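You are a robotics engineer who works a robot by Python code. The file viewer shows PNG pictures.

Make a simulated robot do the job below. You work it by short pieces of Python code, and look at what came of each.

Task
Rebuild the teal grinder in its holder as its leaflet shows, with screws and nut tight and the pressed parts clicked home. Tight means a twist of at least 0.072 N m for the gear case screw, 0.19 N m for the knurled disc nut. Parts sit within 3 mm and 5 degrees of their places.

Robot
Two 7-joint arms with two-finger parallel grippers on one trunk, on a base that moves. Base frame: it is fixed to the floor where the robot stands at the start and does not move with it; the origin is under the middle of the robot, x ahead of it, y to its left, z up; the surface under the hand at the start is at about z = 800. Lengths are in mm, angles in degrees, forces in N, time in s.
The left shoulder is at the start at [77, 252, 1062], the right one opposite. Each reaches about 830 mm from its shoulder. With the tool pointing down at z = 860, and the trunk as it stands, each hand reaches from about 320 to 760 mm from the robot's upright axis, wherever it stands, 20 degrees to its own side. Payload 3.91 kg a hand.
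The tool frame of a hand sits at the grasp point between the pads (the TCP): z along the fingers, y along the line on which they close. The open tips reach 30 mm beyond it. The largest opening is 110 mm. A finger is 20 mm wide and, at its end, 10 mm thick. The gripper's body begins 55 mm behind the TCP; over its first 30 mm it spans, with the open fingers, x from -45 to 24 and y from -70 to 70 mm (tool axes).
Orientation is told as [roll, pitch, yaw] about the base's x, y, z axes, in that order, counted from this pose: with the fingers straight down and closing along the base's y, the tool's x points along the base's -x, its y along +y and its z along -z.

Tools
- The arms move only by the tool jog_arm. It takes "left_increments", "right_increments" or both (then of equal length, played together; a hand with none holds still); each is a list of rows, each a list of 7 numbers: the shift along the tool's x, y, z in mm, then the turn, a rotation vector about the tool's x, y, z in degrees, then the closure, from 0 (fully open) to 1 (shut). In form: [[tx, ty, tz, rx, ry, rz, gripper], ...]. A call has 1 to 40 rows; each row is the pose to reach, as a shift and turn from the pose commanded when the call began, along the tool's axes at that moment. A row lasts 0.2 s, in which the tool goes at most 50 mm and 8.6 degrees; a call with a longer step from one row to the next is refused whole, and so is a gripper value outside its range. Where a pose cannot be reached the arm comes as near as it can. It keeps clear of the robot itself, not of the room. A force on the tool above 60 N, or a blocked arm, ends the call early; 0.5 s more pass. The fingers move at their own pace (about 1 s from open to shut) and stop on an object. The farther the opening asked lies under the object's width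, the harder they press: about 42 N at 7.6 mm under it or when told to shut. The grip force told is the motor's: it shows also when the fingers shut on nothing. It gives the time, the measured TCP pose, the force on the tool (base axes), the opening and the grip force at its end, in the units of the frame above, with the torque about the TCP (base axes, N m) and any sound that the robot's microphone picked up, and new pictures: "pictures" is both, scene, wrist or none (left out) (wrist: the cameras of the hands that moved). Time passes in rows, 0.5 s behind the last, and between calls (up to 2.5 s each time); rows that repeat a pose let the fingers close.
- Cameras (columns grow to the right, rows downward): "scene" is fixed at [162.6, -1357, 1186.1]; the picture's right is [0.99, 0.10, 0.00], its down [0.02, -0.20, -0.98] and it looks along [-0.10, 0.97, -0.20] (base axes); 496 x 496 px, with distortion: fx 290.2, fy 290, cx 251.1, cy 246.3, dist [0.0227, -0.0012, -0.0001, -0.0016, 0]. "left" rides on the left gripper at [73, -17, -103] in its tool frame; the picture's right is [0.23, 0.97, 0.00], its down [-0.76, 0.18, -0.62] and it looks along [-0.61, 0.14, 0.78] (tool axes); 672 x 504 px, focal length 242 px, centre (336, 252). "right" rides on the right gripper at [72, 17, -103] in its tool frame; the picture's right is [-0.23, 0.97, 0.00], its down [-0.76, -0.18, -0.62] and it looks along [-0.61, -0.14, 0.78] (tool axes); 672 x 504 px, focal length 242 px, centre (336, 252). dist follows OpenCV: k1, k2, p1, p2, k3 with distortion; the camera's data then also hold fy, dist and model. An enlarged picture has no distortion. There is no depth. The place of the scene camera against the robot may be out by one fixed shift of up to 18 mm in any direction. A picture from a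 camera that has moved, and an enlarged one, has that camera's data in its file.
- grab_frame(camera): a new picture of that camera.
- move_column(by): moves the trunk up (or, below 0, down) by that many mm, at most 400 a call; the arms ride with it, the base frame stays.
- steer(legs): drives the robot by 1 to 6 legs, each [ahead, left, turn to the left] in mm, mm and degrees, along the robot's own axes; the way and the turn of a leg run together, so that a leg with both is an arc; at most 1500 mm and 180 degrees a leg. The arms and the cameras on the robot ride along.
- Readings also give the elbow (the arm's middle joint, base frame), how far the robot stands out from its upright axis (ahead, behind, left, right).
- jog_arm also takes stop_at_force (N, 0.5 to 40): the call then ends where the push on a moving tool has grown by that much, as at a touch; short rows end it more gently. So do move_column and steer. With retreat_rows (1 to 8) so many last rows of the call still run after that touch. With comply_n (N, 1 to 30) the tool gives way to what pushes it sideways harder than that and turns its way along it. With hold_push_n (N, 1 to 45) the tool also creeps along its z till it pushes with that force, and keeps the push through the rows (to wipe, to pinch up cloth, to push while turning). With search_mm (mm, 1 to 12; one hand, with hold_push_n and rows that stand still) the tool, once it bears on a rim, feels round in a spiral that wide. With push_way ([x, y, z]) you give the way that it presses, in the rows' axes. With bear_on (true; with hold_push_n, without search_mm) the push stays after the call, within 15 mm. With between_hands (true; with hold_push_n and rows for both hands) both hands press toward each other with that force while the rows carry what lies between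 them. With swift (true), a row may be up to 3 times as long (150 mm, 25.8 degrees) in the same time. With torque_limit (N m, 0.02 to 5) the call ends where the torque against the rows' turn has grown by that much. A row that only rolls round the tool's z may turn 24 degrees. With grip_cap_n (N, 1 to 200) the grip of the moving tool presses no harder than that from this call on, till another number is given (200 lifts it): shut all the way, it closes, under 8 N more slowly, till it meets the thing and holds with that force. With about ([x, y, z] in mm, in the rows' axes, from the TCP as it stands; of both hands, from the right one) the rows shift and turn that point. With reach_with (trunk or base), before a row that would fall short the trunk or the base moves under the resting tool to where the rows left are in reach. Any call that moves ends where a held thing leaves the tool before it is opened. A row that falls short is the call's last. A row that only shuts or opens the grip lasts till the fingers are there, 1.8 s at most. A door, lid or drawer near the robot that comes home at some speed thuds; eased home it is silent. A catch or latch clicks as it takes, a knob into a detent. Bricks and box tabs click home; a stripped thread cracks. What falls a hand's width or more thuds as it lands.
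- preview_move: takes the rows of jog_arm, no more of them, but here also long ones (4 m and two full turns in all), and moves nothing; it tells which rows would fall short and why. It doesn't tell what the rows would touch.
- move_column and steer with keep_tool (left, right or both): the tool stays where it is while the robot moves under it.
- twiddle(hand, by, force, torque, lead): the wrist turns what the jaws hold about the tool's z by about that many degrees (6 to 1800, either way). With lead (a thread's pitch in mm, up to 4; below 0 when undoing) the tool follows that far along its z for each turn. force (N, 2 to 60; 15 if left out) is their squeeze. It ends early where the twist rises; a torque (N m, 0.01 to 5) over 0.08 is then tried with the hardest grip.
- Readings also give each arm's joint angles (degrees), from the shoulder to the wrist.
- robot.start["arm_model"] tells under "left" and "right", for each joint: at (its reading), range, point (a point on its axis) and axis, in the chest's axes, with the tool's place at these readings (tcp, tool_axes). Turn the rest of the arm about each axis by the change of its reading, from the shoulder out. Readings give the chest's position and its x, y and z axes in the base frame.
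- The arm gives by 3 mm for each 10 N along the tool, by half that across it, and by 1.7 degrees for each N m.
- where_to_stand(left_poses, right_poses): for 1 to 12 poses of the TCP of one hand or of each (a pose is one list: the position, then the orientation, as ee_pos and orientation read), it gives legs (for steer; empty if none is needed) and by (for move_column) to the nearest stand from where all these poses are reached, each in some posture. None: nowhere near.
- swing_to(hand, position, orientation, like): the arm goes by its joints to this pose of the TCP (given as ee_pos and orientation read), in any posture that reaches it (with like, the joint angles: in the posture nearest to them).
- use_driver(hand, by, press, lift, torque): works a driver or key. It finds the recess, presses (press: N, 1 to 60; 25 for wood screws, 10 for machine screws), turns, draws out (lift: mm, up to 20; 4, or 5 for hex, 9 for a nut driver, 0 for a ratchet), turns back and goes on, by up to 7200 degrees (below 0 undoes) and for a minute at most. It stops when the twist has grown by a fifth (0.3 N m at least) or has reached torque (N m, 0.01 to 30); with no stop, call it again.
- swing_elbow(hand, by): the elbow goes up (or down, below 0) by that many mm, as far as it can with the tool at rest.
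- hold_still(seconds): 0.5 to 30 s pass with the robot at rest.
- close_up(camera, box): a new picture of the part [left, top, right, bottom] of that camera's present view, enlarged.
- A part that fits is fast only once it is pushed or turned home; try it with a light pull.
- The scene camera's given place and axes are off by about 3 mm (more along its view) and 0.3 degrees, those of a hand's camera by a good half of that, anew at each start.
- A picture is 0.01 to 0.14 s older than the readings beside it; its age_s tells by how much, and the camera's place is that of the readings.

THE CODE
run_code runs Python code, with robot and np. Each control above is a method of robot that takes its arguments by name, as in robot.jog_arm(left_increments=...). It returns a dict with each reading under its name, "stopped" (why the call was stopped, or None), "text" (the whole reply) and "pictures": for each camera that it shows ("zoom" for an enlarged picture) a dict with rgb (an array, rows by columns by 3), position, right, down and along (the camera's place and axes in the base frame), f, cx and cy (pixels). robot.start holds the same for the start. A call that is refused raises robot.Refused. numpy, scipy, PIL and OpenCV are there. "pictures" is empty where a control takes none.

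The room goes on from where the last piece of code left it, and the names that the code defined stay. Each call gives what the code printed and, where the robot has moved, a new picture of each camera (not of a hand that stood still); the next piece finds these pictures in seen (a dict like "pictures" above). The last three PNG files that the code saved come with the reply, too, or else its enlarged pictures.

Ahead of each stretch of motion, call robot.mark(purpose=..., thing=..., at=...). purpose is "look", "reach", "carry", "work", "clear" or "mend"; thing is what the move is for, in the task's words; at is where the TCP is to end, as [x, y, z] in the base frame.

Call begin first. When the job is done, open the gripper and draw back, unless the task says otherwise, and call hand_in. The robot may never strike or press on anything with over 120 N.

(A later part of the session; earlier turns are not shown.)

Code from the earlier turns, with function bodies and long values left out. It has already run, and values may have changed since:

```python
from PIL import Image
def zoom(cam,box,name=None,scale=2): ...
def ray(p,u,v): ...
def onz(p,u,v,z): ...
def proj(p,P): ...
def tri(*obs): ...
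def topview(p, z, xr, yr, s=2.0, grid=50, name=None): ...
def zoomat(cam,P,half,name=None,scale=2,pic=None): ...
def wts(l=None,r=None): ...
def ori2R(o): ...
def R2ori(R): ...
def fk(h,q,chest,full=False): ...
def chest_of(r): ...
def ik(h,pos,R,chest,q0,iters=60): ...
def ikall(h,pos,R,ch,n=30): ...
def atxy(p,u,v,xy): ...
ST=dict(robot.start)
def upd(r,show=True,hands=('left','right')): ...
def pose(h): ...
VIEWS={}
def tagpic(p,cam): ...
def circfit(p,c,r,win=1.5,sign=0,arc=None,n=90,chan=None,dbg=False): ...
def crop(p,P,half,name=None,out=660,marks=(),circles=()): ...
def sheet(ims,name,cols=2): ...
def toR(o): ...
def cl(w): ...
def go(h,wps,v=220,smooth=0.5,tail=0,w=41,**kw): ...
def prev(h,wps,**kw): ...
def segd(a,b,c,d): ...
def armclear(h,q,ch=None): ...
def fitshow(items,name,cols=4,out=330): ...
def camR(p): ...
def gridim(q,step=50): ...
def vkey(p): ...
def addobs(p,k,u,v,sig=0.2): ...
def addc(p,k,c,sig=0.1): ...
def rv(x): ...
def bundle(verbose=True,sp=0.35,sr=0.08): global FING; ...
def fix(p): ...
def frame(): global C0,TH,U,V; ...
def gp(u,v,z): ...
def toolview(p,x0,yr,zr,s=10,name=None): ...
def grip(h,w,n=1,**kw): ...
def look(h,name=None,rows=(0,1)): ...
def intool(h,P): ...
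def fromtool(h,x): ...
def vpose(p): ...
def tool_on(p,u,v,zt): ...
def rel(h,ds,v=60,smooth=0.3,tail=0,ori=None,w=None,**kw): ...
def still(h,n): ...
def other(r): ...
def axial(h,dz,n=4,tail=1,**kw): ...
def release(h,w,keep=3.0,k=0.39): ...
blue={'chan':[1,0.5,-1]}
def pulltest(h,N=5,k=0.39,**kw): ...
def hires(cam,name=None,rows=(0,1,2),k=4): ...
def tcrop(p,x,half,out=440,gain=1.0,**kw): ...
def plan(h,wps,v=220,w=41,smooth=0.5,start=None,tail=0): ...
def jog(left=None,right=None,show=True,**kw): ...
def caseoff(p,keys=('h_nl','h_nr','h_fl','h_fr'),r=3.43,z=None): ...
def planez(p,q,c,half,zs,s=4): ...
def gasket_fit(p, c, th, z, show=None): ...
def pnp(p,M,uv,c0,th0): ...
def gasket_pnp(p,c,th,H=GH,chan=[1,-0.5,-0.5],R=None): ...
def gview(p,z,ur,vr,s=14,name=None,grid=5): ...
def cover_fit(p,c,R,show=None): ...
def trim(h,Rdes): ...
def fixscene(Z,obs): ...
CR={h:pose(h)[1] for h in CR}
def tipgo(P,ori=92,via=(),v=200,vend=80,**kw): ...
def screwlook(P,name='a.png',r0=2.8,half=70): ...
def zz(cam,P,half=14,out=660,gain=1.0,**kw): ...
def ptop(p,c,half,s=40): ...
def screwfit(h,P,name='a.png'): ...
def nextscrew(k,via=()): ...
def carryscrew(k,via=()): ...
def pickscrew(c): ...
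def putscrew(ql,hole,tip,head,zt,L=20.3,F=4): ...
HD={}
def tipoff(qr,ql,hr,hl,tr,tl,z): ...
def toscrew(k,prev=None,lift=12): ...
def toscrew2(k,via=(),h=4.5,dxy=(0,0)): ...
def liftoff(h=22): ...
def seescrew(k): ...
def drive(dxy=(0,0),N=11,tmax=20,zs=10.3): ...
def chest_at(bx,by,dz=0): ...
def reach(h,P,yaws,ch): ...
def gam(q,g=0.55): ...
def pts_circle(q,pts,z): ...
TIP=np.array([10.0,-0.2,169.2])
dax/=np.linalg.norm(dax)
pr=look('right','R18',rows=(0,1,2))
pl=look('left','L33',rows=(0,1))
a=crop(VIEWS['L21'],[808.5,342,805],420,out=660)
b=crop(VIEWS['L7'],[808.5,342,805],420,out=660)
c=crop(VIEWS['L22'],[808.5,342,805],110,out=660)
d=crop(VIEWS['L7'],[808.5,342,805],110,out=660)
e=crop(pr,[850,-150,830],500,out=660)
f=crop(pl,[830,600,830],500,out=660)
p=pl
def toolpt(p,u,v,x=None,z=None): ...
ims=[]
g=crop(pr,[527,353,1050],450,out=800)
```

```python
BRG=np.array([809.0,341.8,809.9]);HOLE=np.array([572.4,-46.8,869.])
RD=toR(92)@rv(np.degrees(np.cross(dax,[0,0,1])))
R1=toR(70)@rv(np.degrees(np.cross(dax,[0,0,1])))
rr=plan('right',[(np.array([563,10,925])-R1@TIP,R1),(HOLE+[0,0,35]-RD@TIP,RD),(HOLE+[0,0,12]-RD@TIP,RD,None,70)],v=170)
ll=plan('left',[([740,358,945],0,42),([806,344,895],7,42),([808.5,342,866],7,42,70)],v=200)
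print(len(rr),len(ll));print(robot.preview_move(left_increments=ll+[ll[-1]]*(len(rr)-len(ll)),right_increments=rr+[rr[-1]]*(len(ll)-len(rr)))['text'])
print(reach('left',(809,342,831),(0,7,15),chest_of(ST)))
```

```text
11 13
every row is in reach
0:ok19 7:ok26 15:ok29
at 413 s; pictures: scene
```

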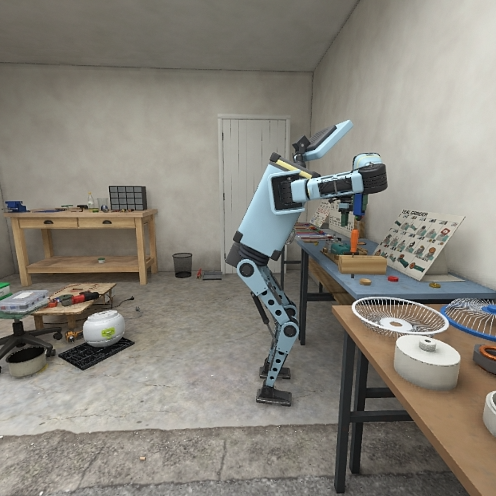

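```python
robot.mark(purpose='carry',thing='electric driver',at=(HOLE+[0,0,12]-RD@TIP).tolist())
r=jog(left=ll,right=rr);other(r)
tw=fromtool('right',TIP);print(tw)
qr=zz('right',HOLE+[0,0,5],16,gain=1.1,marks=[HOLE,tw,[tw[0],tw[1],869]]);gridim(qr,110)
pl=look('left','L34',rows=(0,1))
for z in(809,810): print(circfit(pl,[809,342,z],11.9,win=3,**blue))
ql=crop(pl,BRG,330,marks=[BRG]);sheet([qr,ql],'a.png')
```

```text
t=415.9 stopped=None
 left [808.3, 341.0, 864.6] [0.1, 0.0, 6.7] F=[0.0, -0.5, -0.6] T=[-0.01, 0.02, 0.03] w=41.8 gf=0.0 q=[104, 9, -86, 40, -98, 83, -143]
 right [571.5, -46.8, 1049.7] [0.1, -3.4, 91.7] F=[0.1, -0.5, -2.8] T=[0.0, 0.02, 0.0] w=41.9 gf=42.0 q=[114, 55, -74, 119, 99, -101, -27]
  left joints allow a turn about the tool's z of: [30.0, -310.0]
  right joints allow a turn about the tool's z of: [200.0, -140.0]
[]
[571.40318216 -46.75060493 880.20466618]
(array([809.68292683, 342.25264697, 809.        ]), np.float64(11.965243171970775), 0.008174556203773524)
(array([809.23525108, 342.09060338, 810.        ]), np.float64(11.879743176992754), 0.012737504777674734)
at 416 s; pictures: scene, right, left, a.png
```

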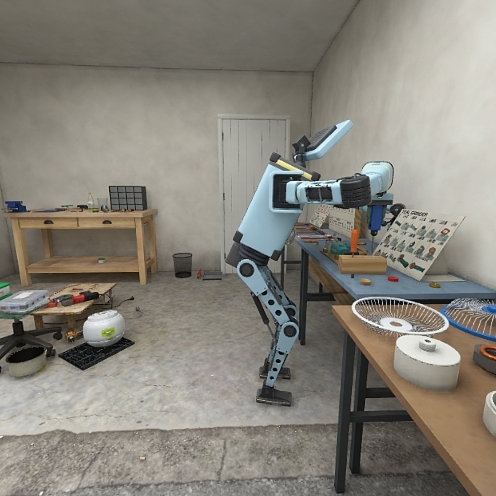

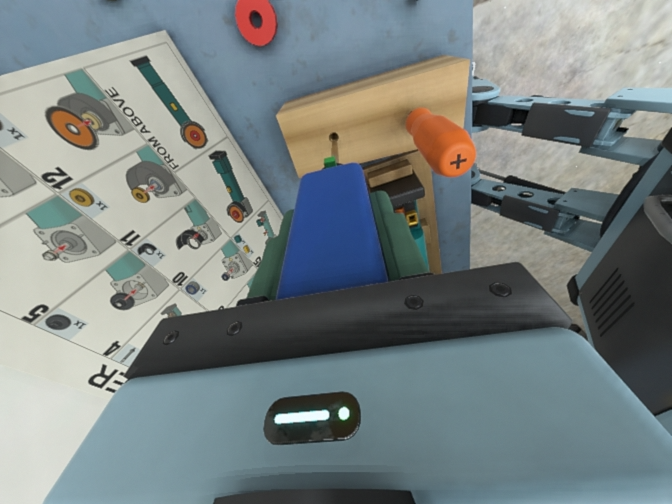

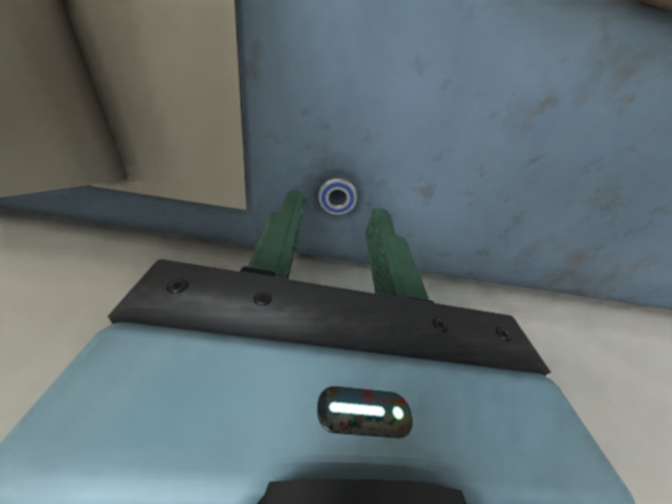

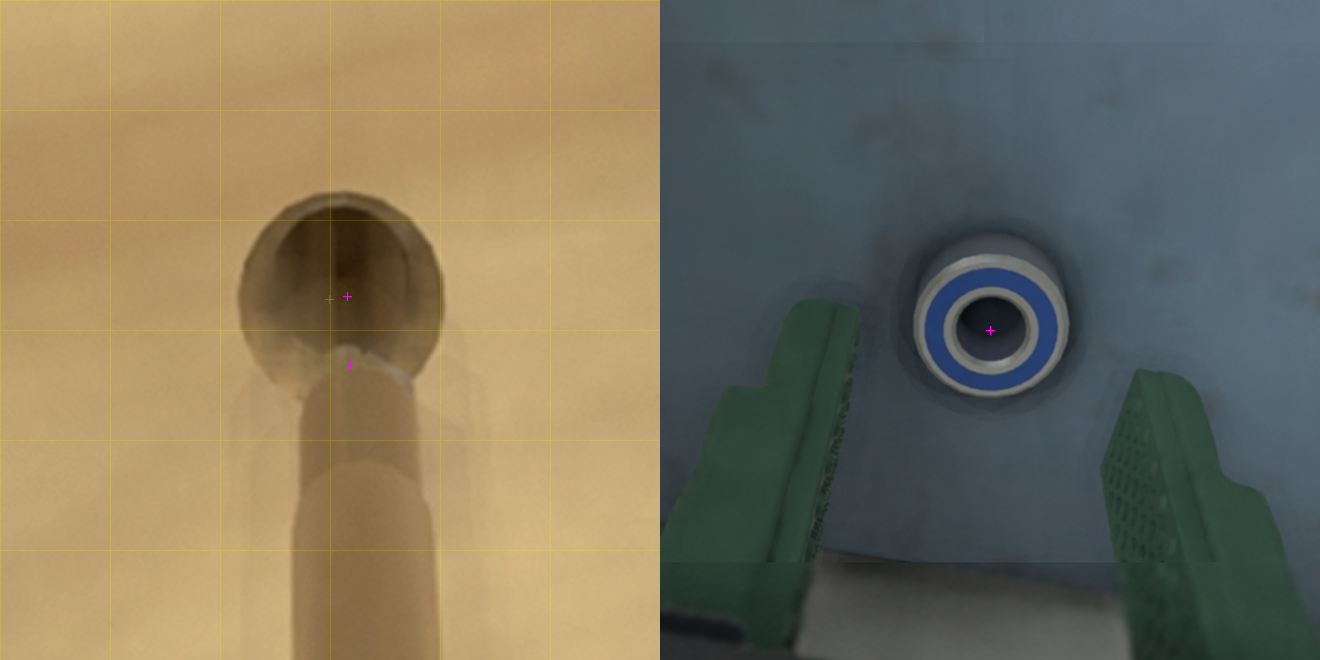

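```python
robot.mark(purpose='carry',thing='electric driver',at=[572,-46.8,974])
p=pose('right')[0]
rr=plan('right',[(p+[0.4,0,-10],None),(p+[0.4,0,-82],None)],v=28,smooth=0.3)
ll=plan('left',[([809.6,342.2,845],None),([809.6,342.2,834.5],None)],v=24,smooth=0.3)
r=jog(left=ll,right=rr,stop_at_force=5);other(r)
print(fromtool('right',TIP))
zs=robot.close_up(camera='scene',box=[315,185,405,290])['pictures']['zoom'];Image.fromarray(zs['rgb']).save('a.png')
```

```text
t=419.9 stopped=stopped in row 17 (right hand): the force on the tool changed by as much as was asked; the commanded pose now lies on the row's line, as far along as the tool got
 left [809.3, 341.0, 834.9] [0.1, 0.1, 6.7] F=[0.5, -0.2, -1.1] T=[0.03, 0.01, 0.03] w=41.8 gf=0.0 q=[102, 6, -87, 33, -98, 80, -146]
 right [573.4, -47.9, 973.8] [0.0, -3.6, 91.7] F=[0.0, 1.5, -3.1] T=[0.08, -0.06, -0.01] w=41.9 gf=41.9 q=[106, 57, -78, 121, 90, -93, -28]
  left joints allow a turn about the tool's z of: [20.0, -320.0]
  right joints allow a turn about the tool's z of: [200.0, -140.0]
  stopped in row 17 (right hand): the force on the tool changed by as much as was asked; the commanded pose now lies on the row's line, as far along as the tool got
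["stopped in row 17 (right hand): the force on the tool changed by as much as was asked; the commanded pose now lies on the row's line, as far along as the tool got"]
[573.58081022 -47.25046153 804.30597235]
at 420 s; pictures: scene, right, left, a.png
```

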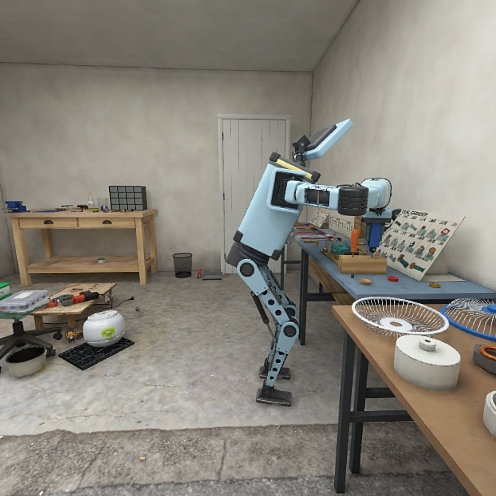

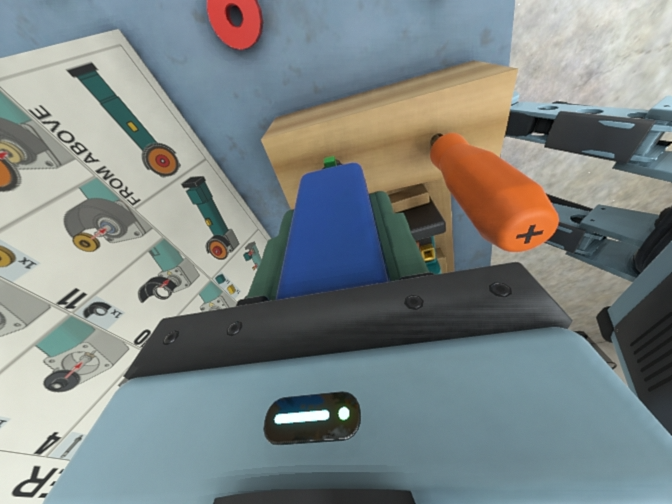

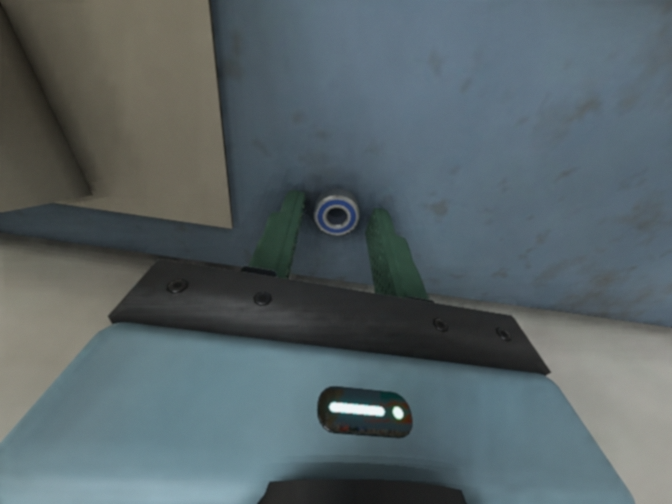

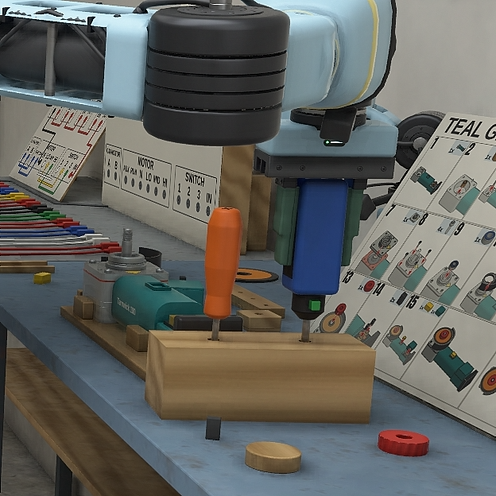

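```python
robot.mark(purpose='reach',thing='bearing',at=[809.3,341.8,834.7])
for h in('left','right'):CR[h]=CR[h] if h=='left' else pose(h)[1]
dl=CR['left'].T@np.array([0,0.8,0])
r=jog(left=[[*dl.round(3).tolist(),0,0,0,cl(34)],[*dl.round(3).tolist(),0,0,0,cl(19)]],right=[[0,0,0,0,0,0,cl(50)],[0,0,0,0,0,0,cl(64)]]);other(r)
pl=look('left','L35',rows=(0,1))
for z in(808.8,810): c=circfit(pl,[809,342,z],11.9,win=3,**blue);print(c,intool('left',c[0]))
P=VIEWS['R18'];e=crop(P,[761,-190,805],330,out=660);gridim(e,110)
ql=crop(pl,BRG,200,marks=[BRG]);sheet([e,ql],'a.png')
```

```text
t=421.1 stopped=None
 left [809.7, 341.5, 835.0] [0.1, 0.0, 6.7] F=[-1.7, -1.0, -0.7] T=[0.01, 0.0, 0.03] w=26.3 gf=41.7 q=[102, 6, -87, 33, -98, 80, -146]
 right [573.2, -48.2, 973.9] [0.0, -3.6, 91.6] F=[-0.2, -0.5, 0.3] T=[-0.01, 0.0, 0.0] w=63.8 gf=0.0 q=[106, 57, -78, 121, 90, -93, -28]
  left joints allow a turn about the tool's z of: [20.0, -320.0]
  right joints allow a turn about the tool's z of: [200.0, -140.0]
[]
(array([809.67203249, 341.5276286 , 808.8       ]), np.float64(11.969630197286088), 0.0035060988060011777) [ 2.45530611e-02 -1.50247462e-02  2.62000137e+01]
(array([809.00603227, 341.28620787, 810.        ]), np.float64(11.860516271132324), 0.0024455377519568703) [ 0.71417166 -0.17499935 24.99973265]
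at 421 s; pictures: scene, right, left, a.png
```

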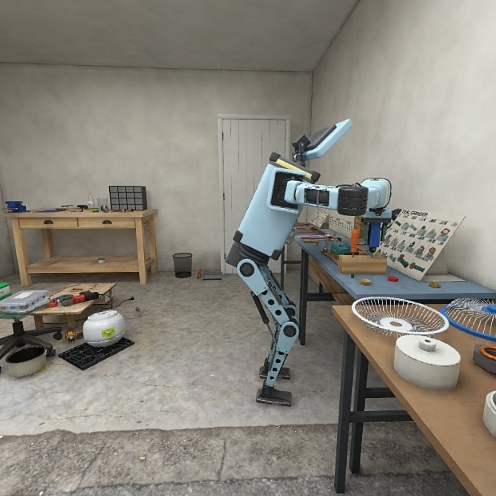

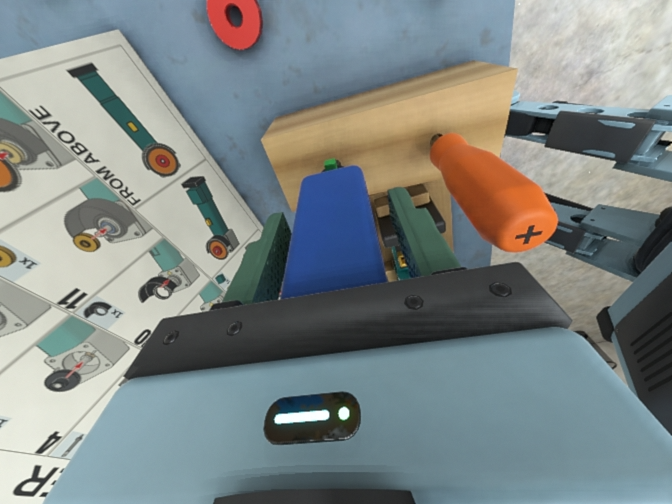

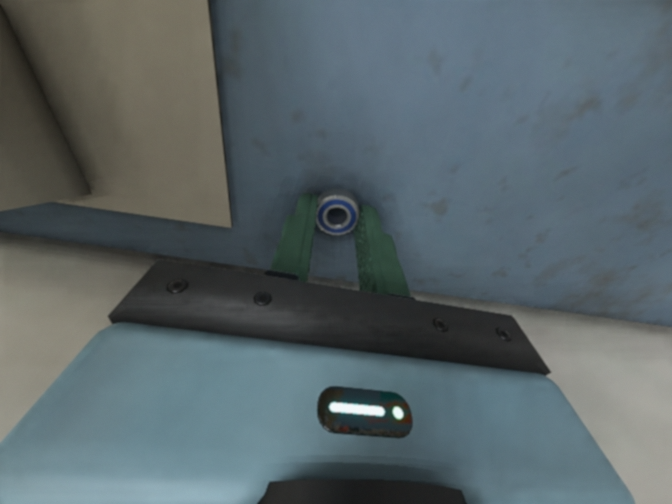

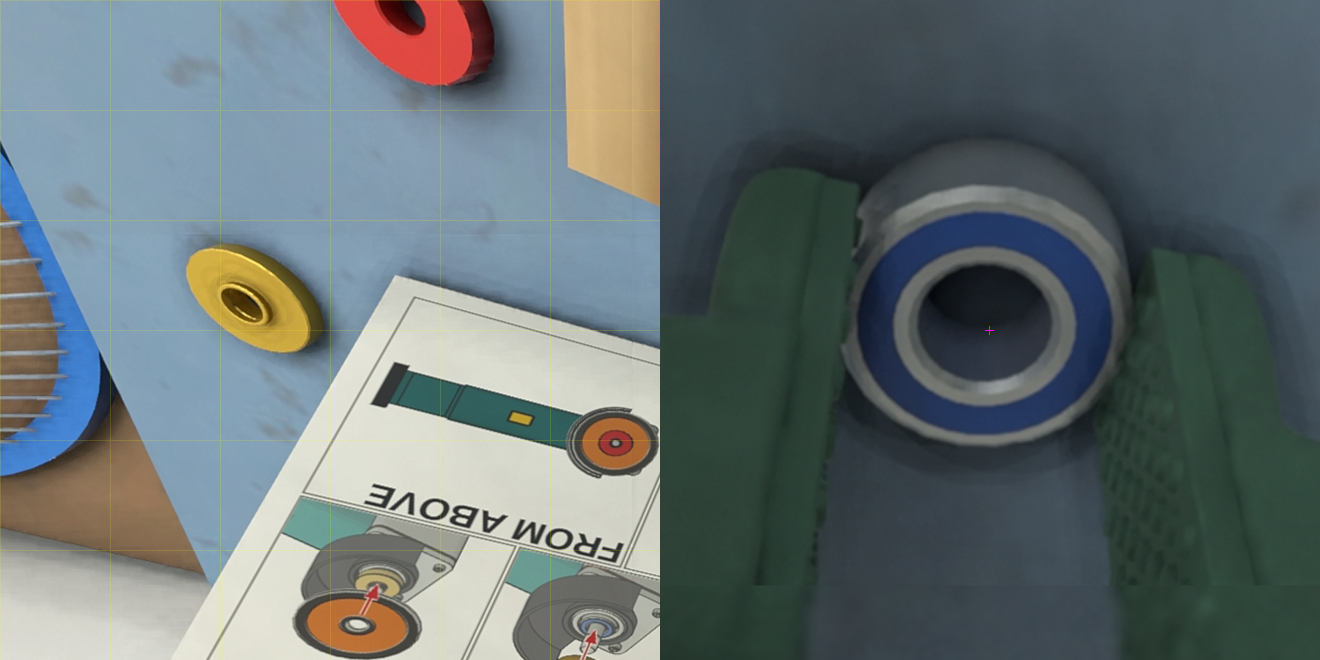

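```python
print('leaflet corner',onz(e,397,275,800),onz(e,655,350,800))
for k,v in VIEWS.items():
    X=np.array([761.5,-212,805]);u=proj(v,X);H,W=v['rgb'].shape[:2]
    if (X-v['position'])@v['along']>0 and 0<u[0]<W and 0<u[1]<H*0.55: print(k,u.round(),v['position'].round())
pr=look('right','R19',rows=(0,))
X=np.array([761.5,-212,805])
ims=[crop(VIEWS[k],X,95,out=660) for k in('R18',)]
print(proj(pr,X))
ims.append(crop(pr,[630,-155,805],130,out=660))
for q in ims: gridim(q,110)
sheet(ims,'a.png')
for z in(808.8,809.7,810.8):print(circfit(pr,[630,-155,z],19.7,win=2,chan=(-1,0,1),arc=(0,180)),circfit(VIEWS['R18'],[630,-155,z],19.7,win=2,chan=(-1,0,1)))
```

```text
leaflet corner [ 728.93138496 -168.67203414  800.        ] [714.89202936 -80.36016583 800.        ]
R15 [572.  24.] [ 559. -120. 1187.]
R16 [335. 523.] [ 517.   84. 1199.]
R18 [301. 574.] [ 471.   79. 1197.]
[  94.9847066  -168.47388732]
(array([ 630.63626726, -155.16565577,  808.8       ]), np.float64(19.680474515646658), 0.034977121172723044) (array([ 630.42466765, -155.79582882,  808.8       ]), np.float64(19.720469675281258), 0.04669307818570604)
(array([ 630.39331878, -155.08345752,  809.7       ]), np.float64(19.61372131687391), 0.03362288994891571) (array([ 630.05776339, -155.25170042,  809.7       ]), np.float64(19.67249283842437), 0.04168646520259678)
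(array([ 630.08985844, -154.97263454,  810.8       ]), np.float64(19.529299330680338), 0.035366682457101256) (array([ 629.60614145, -154.58651926,  810.8       ]), np.float64(19.618296618109433), 0.04016395953885437)
at 421 s; pictures: a.png
```

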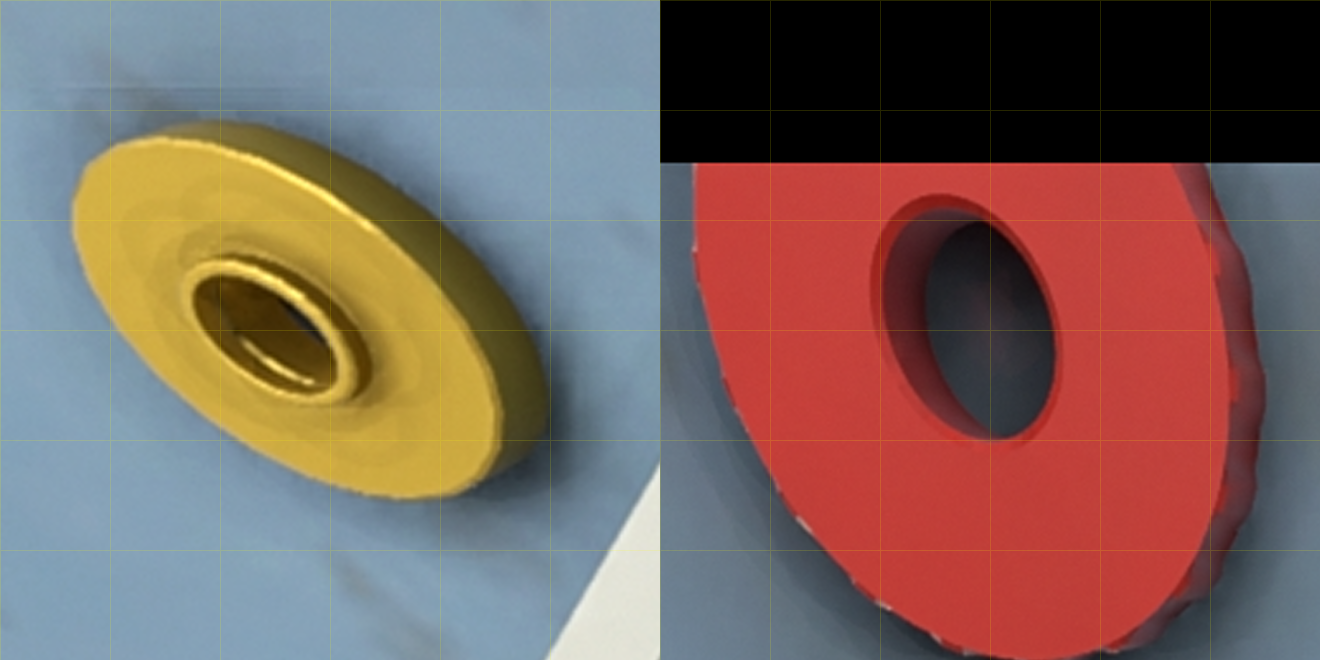

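```python
FLG=np.array([761.3,-212.8]);AX=np.array([467.2,310.1])
p=pose('right')[0]
wr=[(p+[0,0,45],None),(p+[2,-3,92],None),([640,-150,1055],78,56),([735,-215,960],62,56),([759,-214,900],62,56),([760.5,-213,872],62,56,80)]
rr=plan('right',wr,v=200,smooth=0.4)
wl=[([808,343,880],None,None,120),([740,350,945],None),([540,325,978],None),([*AX,974],None,None,120),([*AX,963],None,None,50)]
ll=plan('left',wl,v=210)
n=max(len(rr),len(ll));print(len(rr),len(ll));print(robot.preview_move(left_increments=ll+[ll[-1]]*(n-len(ll)),right_increments=rr+[rr[-1]]*(n-len(rr)))['text'])
q=np.array(ST['right_joint angles']);ch=chest_of(ST)
for w in wr+[([761,-213,831],62)]:
    R=CR['right'] if w[1] is None else toR(w[1]);q,e,m,el=ik('right',np.array(w[0],float),R,ch,q,iters=12);print(np.round(w[0]),round(e,1),armclear('right',q))
```

```text
15 16
every row is in reach
[ 573.  -48. 1019.] 0.0 ([130, 180], array([ 411., -317., 1154.]), array([ 574.,  -60., 1208.]))
[ 575.  -51. 1066.] 0.0 ([177, 224], array([ 414., -315., 1179.]), array([ 576.,  -63., 1255.]))
[ 640 -150 1055] 0.0 ([208, 266], array([ 396., -328., 1179.]), array([ 640., -150., 1245.]))
[ 735 -215  960] 0.0 ([241, 262], array([ 437., -295., 1148.]), array([ 735., -215., 1150.]))
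[ 759 -214  900] 0.0 ([216, 236], array([ 457., -270., 1123.]), array([ 759., -214., 1090.]))
[ 760. -213.  872.] 0.0 ([207, 227], array([ 460., -264., 1109.]), array([ 760., -213., 1062.]))
[ 761 -213  831] 0.0 ([195, 212], array([ 463., -255., 1089.]), array([ 761., -213., 1021.]))
at 421 s; pictures: scene
```

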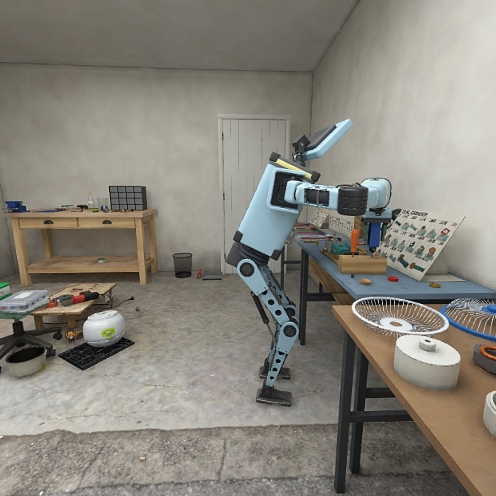

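```python
robot.mark(purpose='carry',thing='bearing',at=[*AX,963])
r=jog(left=ll,right=rr);other(r)
pl=look('left','L36',rows=(0,1));pr=look('right','R20',rows=(0,1))
t=fromtool('left',[0,0,26.2]);c=circfit(pl,t,11.95,win=2,**blue);print('bearing',c,intool('left',c[0]))
items=[(pl,np.r_[HD[k][:2],874.5],2.8,2,dict(sign=1)) for k in('h_nl','h_nr')]+[(pl,np.r_[AX,886.5],19.65,1.5,dict(arc=(110,250)))]
for z in(804.8,806): items.append((pr,np.r_[FLG,z],19.8,2.5,dict(chan=(-1,-.5,1.5))))
res=fitshow(items,'b.png',cols=5,out=260)
ql=crop(pl,np.r_[AX,915],230,marks=[np.r_[AX,919]],circles=[(np.r_[AX,919],4.95),(np.r_[AX,886.5],19.65)]);qr=crop(pr,np.r_[FLG,805],150);gridim(qr,110);sheet([ql,qr],'a.png')
```

```text
t=424.6 stopped=None
 left [465.5, 313.6, 964.2] [0.1, 0.1, 6.7] F=[-0.5, -0.2, -0.6] T=[0.02, -0.04, 0.0] w=26.3 gf=41.3 q=[108, 36, -83, 136, -92, 96, -74]
 right [760.8, -211.3, 871.9] [0.0, 0.0, 62.2] F=[0.5, 0.1, -0.6] T=[0.0, 0.0, -0.03] w=55.8 gf=0.1 q=[100, 43, -80, 59, 81, -84, -47]
  left joints allow a turn about the tool's z of: [90.0, -240.0]
  right joints allow a turn about the tool's z of: [220.0, -120.0]
[]
bearing (array([465.4441442 , 313.60566972, 938.00007981]), np.float64(11.96183466679477), 0.008482736159662184) [ 9.08529928e-03 -3.35798484e-02  2.61999572e+01]
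0 [432.2  336.04 874.5 ] [430.95 335.94 874.5 ] 2.79 0.04
1 [441.15 274.89 874.5 ] [439.65 274.95 874.5 ] 2.78 0.06
2 [467.2 310.1 886.5] [465.66 309.94 886.5 ] 19.52 0.04
3 [ 761.3 -212.8  804.8] [ 762.42 -214.82  804.8 ] 19.02 0.04
4 [ 761.3 -212.8  806. ] [ 762.06 -215.21  806.  ] 18.89 0.04
at 425 s; pictures: scene, right, left, b.png, a.png
```

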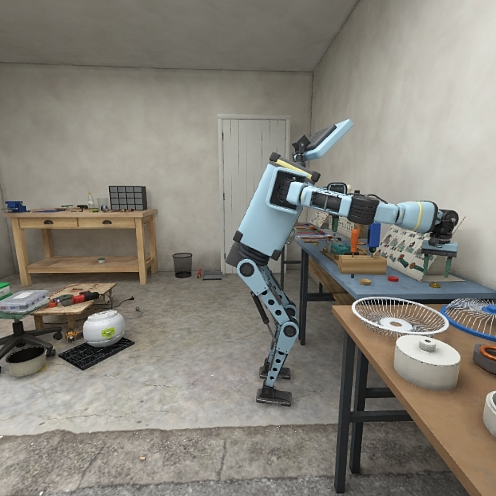

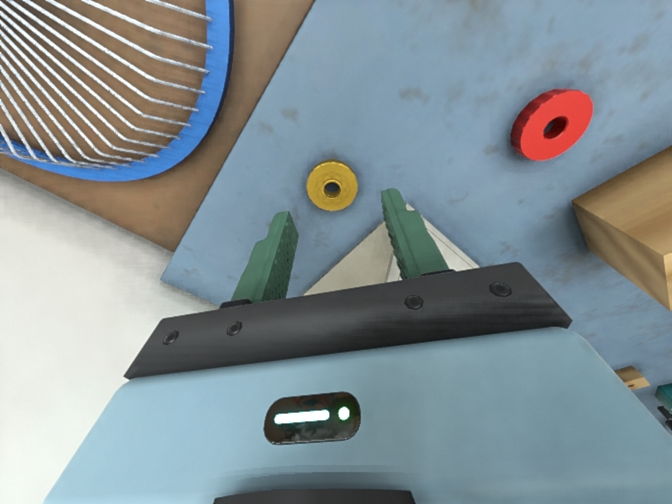

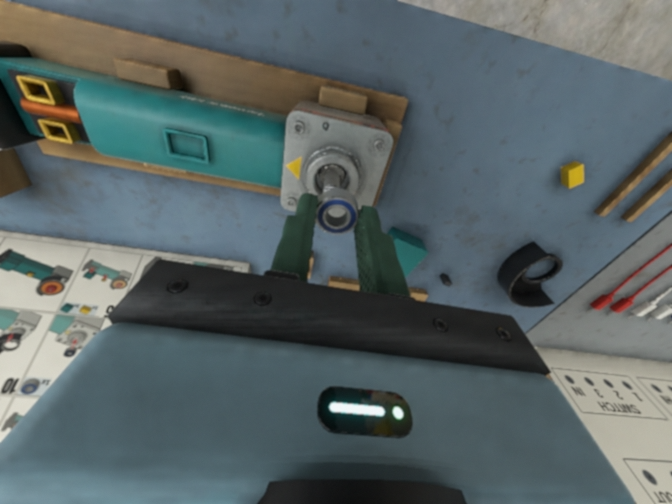

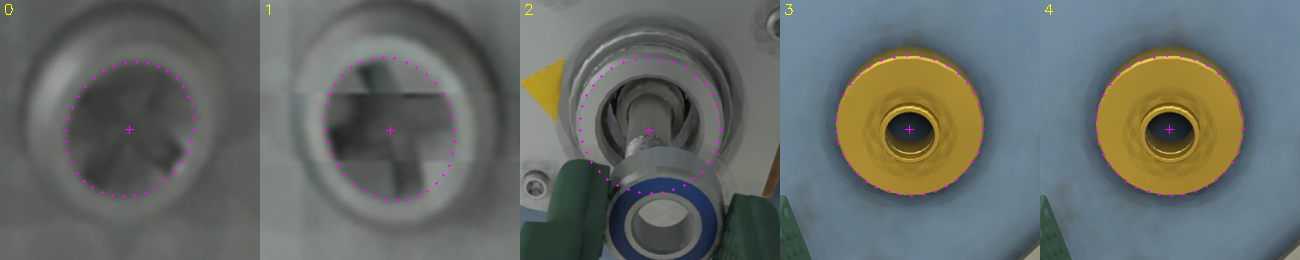

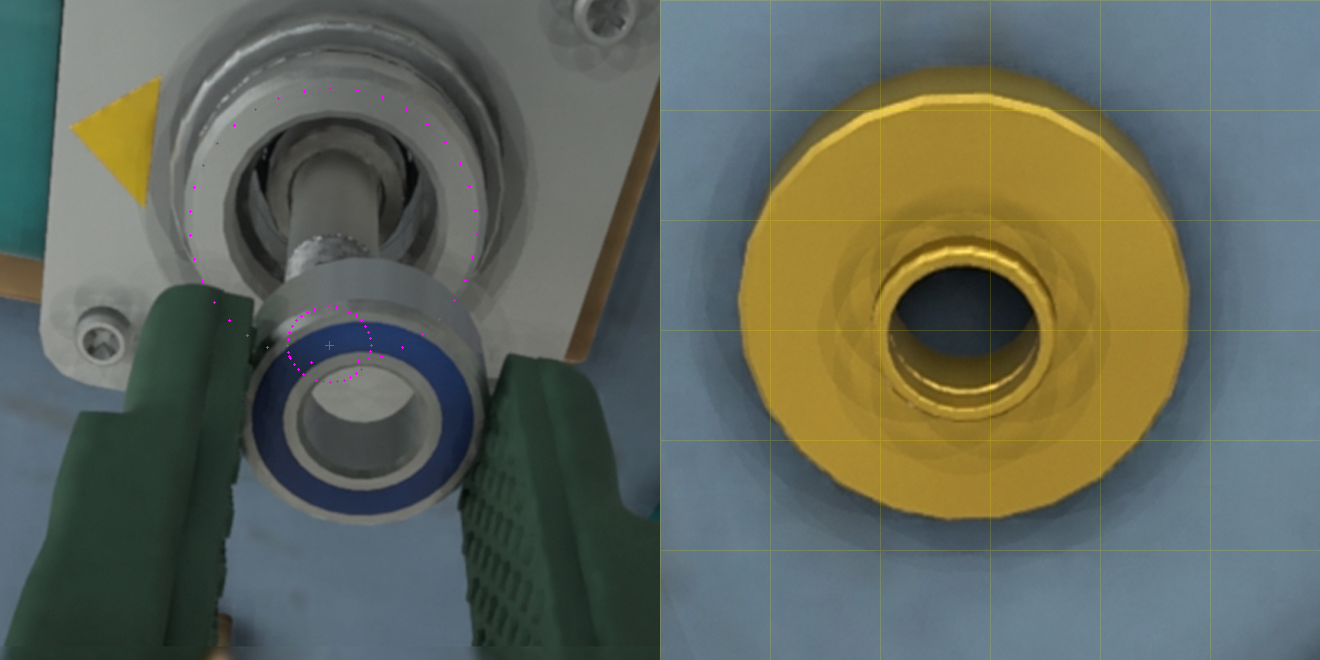

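```python
robot.mark(purpose='carry',thing='bearing',at=[465.8,310,958])
ll=plan('left',[([465.8,310.0,960],None),([465.8,310.0,957.5],None)],v=15,smooth=0.3)
rr=plan('right',[([762.2,-215.2,850],None),([762.2,-215.2,832.0],None,None,35)],v=70,smooth=0.3,tail=0)
r=jog(left=ll,right=rr);other(r)
def caseoff(p,show=None,keys=('h_nl','h_nr')):
    items=[(p,np.r_[HD[k][:2],874.5]+[*OFFC,0],2.8,2,dict(sign=1)) for k in keys]
    res=fitshow(items,show or 'c.png',cols=len(keys),out=260)
    return np.mean([c[:2]-HD[k][:2] for (_,_,c),k in zip(res,keys)],0)
OFFC=np.array([-1.4,0.])
pl=look('left','L37',rows=(0,1));d=caseoff(pl);print('off',d,'axis',AX+d,'bearing bottom',fromtool('left',[0,0,36.2]))
pr=look('right','R21',rows=(1,))
c=circfit(pr,np.r_[762.2,-215,805.3],19,win=2.5,chan=(-1,-.5,1.5));print(c,intool('right',c[0]))
A=AX+d
ql=crop(pl,np.r_[A,915],200,marks=[np.r_[A,919]],circles=[(np.r_[A,919],4.95),(np.r_[A,886.5],19.65),(np.r_[A,900],6)]);qr=crop(pr,np.r_[762.2,-215,805],260);sheet([ql,qr],'a.png')
```

```text
t=426.2 stopped=None
 left [466.4, 310.8, 959.4] [0.1, 0.0, 6.7] F=[0.5, 0.3, -0.9] T=[0.01, -0.01, 0.0] w=26.3 gf=40.8 q=[107, 35, -84, 136, -94, 96, -74]
 right [761.2, -214.9, 832.5] [0.0, 0.0, 62.2] F=[-0.1, -0.3, -0.3] T=[0.04, 0.0, 0.03] w=55.8 gf=0.1 q=[97, 41, -80, 54, 80, -81, -49]
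  left joints allow a turn about the tool's z of: [90.0, -240.0]
  right joints allow a turn about the tool's z of: [220.0, -120.0]
[]
0 [430.8  336.04 874.5 ] [431.9 338.  874.5] 2.8 0.05
1 [439.75 274.89 874.5 ] [440.69 276.29 874.5 ] 2.82 0.04
off [-0.37672906  1.67970452] axis [466.82327094 311.77970452] bearing bottom [466.39262864 310.8627494  923.20005514]
(array([ 761.60331455, -213.78448527,  805.3       ]), np.float64(18.959753425517476), 0.03844216219002873) [-1.17486362  0.16349679 27.2       ]
at 426 s; pictures: scene, right, left, c.png, a.png
```

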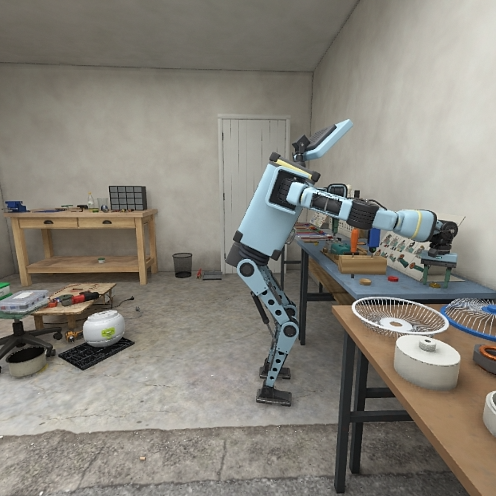

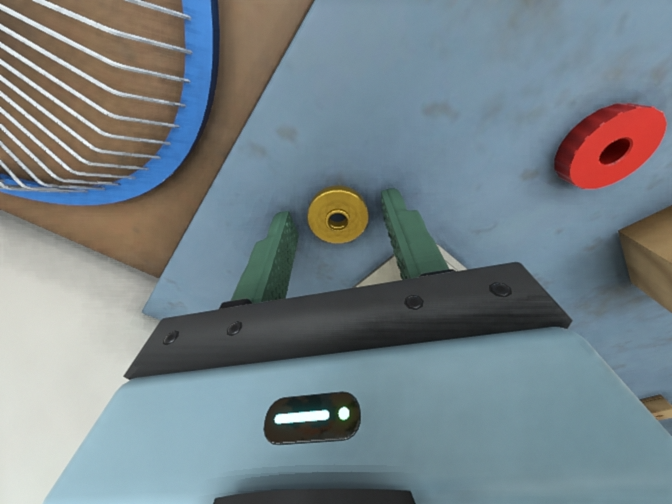

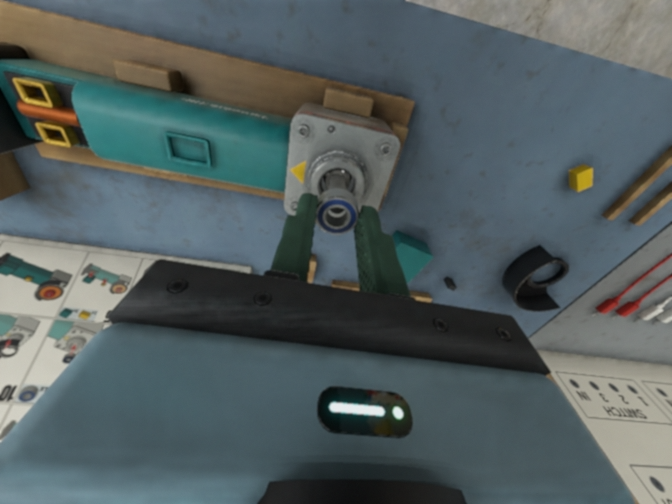

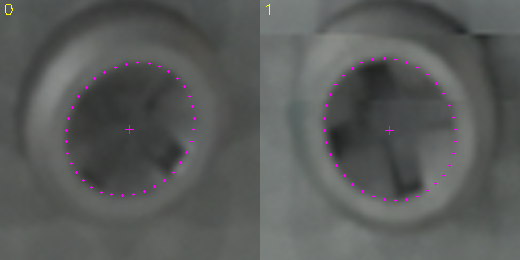

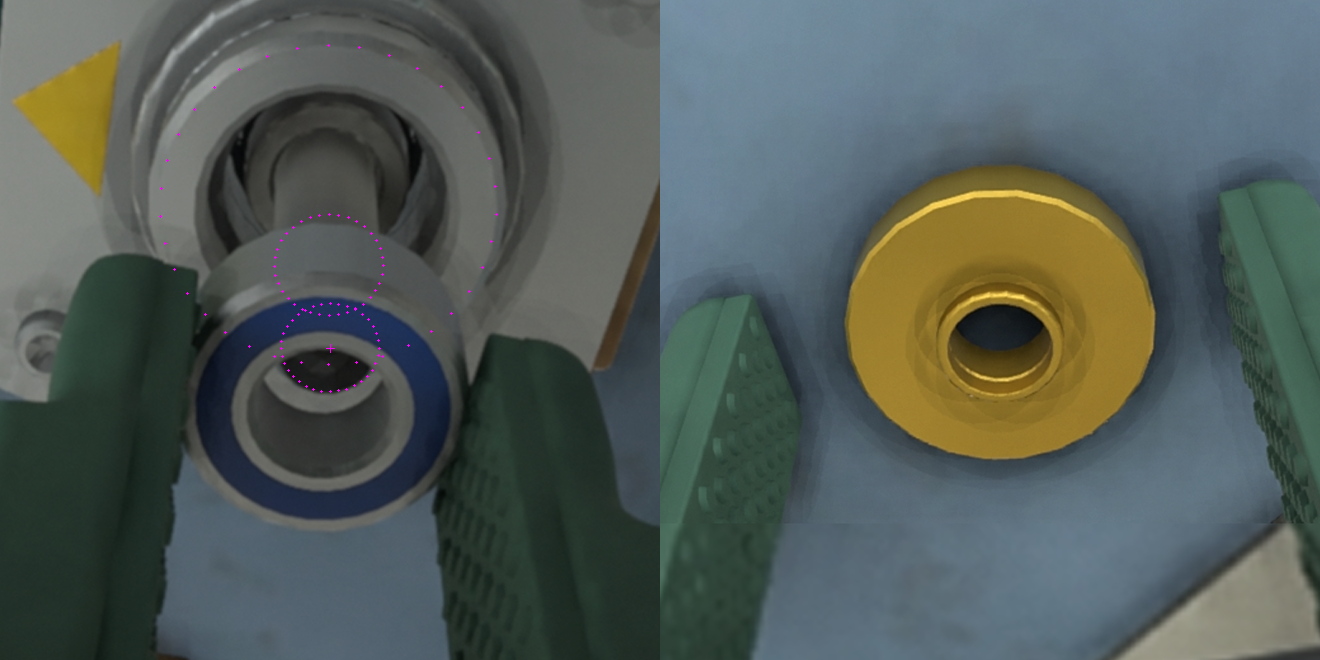

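```python
p=pose('left')[0]
robot.mark(purpose='carry',thing='bearing',at=[466.8,311.7,919])
r=go('left',[(p+[0.4,0.8,-2.5],None),(p+[0.4,0.8,-41],None)],v=24,smooth=0.3,stop_at_force=7);other(r)
print('bottom',fromtool('left',[0,0,36.2]))
A=pose('left')[0][:2];ql=zz('left',np.r_[A,fromtool('left',[0,0,30])[2]],46);sheet([ql],'a.png',cols=1)
```

```text
t=428.7 stopped=None
 left [467.3, 309.9, 918.6] [0.1, 0.0, 6.7] F=[0.0, -0.5, 3.7] T=[0.01, 0.01, -0.02] w=26.3 gf=41.2 q=[103, 36, -89, 135, -101, 92, -75]
  left joints allow a turn about the tool's z of: [100.0, -250.0]
[]
bottom [467.29262864 309.9627494  882.40005514]
at 429 s; pictures: scene, left, a.png
```

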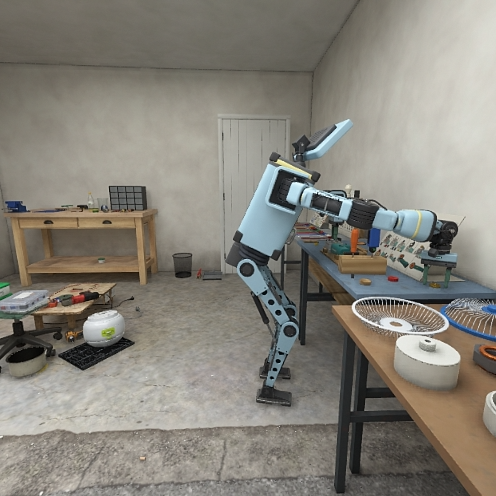

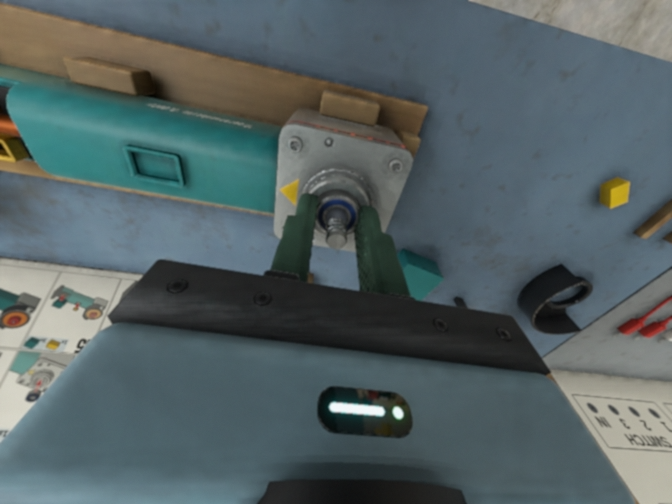

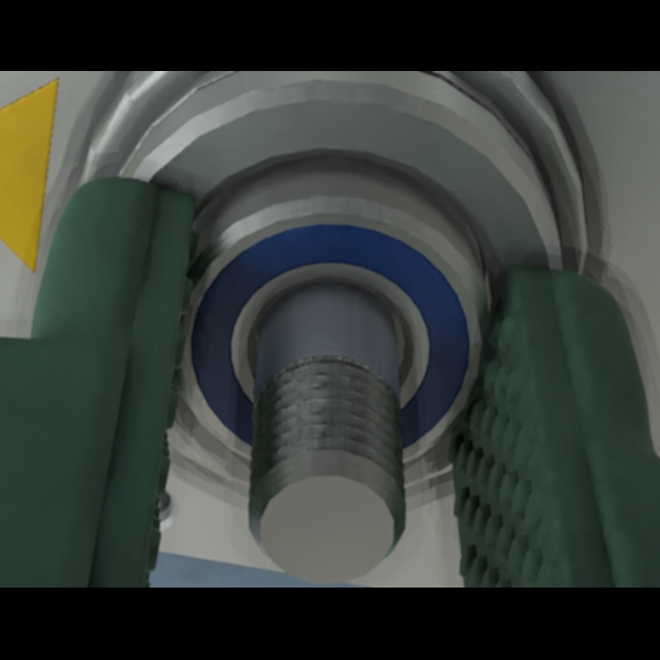

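```python
robot.mark(purpose='work',thing='bearing',at=[467.3,310,917.5])
L=[[0,0,-1,0,0,0,cl(33)],[0,0,-6,0,0,0,cl(33)],[0,0,-10,0,0,0,cl(29)],[0,0,-10,0,0,0,cl(15)]]
Rr=[[-0.6,0,0,0,0,0,cl(48)],[-1.0,0,0.3,0,0,0,cl(40)],[-1.0,0,0.3,0,0,0,cl(30)],[-1.0,0,0.3,0,0,0,cl(28)]]
r=jog(left=L,right=Rr);other(r)
A=pose('left')[0][:2];q1=zz('left',np.r_[A,890],46)
pl=look('left',None,rows=(1,))
for z in(890,891,892.4):print(circfit(pl,np.r_[A,z],11.95,win=2,arc=(150,220),**blue))
sheet([q1],'a.png',cols=1)
```

```text
t=430.8 stopped=None
 left [467.5, 310.4, 927.4] [0.1, 0.0, 6.7] F=[-0.1, 0.0, 0.7] T=[0.01, 0.01, 0.02] w=15.2 gf=0.0 q=[104, 36, -88, 135, -99, 93, -74]
 right [763.1, -215.0, 832.6] [-0.1, 0.0, 62.2] F=[0.7, 0.9, 0.6] T=[-0.02, -0.02, -0.03] w=36.2 gf=41.2 q=[96, 41, -80, 54, 80, -80, -49]
  left joints allow a turn about the tool's z of: [100.0, -250.0]
  right joints allow a turn about the tool's z of: [220.0, -120.0]
[]
(array([467.93599826, 310.42594786, 890.        ]), np.float64(11.956873055944444), 0.013270446395359237)
(array([467.41530913, 310.24063562, 891.        ]), np.float64(11.863871280982734), 0.007198298322836366)
(array([466.69066945, 309.9802016 , 892.4       ]), np.float64(11.736051405341488), 0.004641485996829063)
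at 431 s; pictures: scene, right, left, a.png
```

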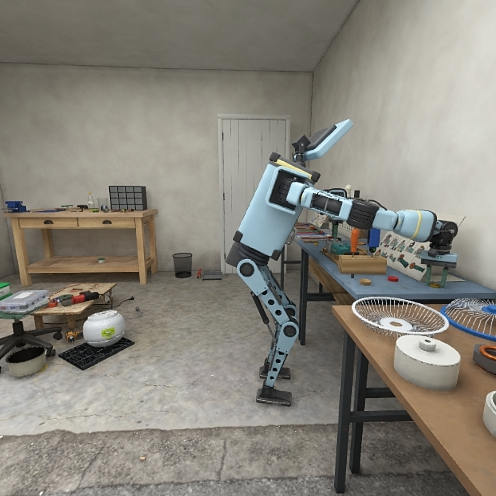

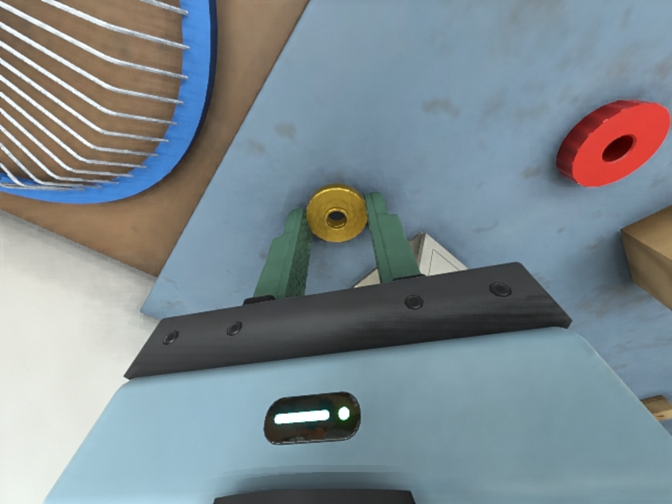

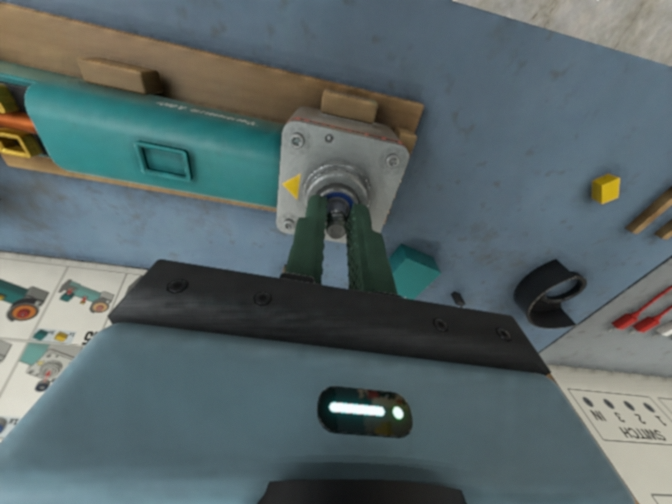

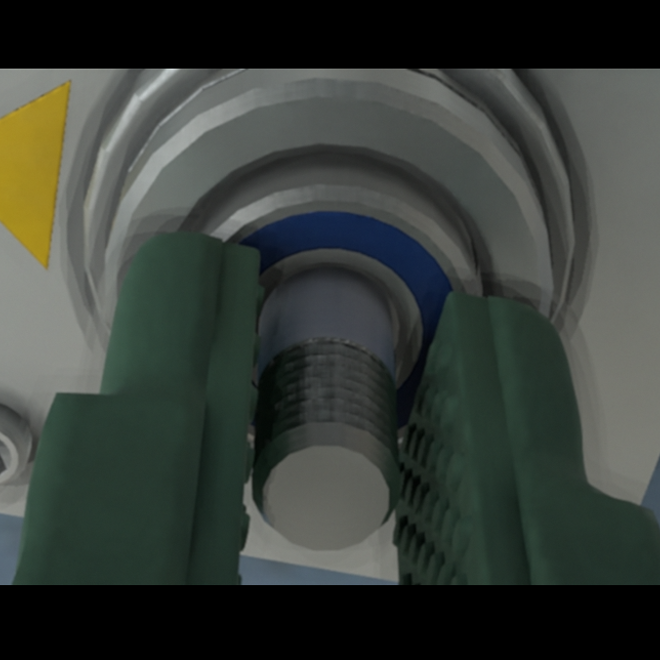

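```python
robot.mark(purpose='work',thing='bearing',at=[467.4,310.2,917.5])
r=jog(left=still('left',10),hold_push_n=25);other(r)
A=pose('left')[0][:2];q1=zz('left',np.r_[A,887],46)
pl=look('left',None,rows=(1,))
for z in(886,887,888):print(circfit(pl,np.r_[A,z],11.95,win=2,arc=(150,220),**blue))
sheet([q1],'a.png',cols=1)
```

```text
t=433.0 stopped=None
 left [467.7, 310.0, 921.3] [0.1, -0.1, 6.7] F=[-2.0, 3.7, 26.3] T=[0.11, 0.14, -0.02] w=15.2 gf=0.1 q=[103, 36, -88, 135, -100, 93, -75]
  left_mean force: [-1.12, 1.24, 20.42]
  right_mean force: [-0.13, -0.01, 0.28]
  left joints allow a turn about the tool's z of: [100.0, -250.0]
  heard: snap
['heard: snap']
(array([469.41545157, 310.48667991, 886.        ]), np.float64(12.294016599070385), 0.015060048703925633)
(array([468.86672857, 310.28927843, 887.        ]), np.float64(12.190470154085938), 0.0056889546470313915)
(array([468.31400766, 310.09531934, 888.        ]), np.float64(12.080388571462313), 0.005859173113984501)
at 433 s; pictures: scene, left, a.png
```

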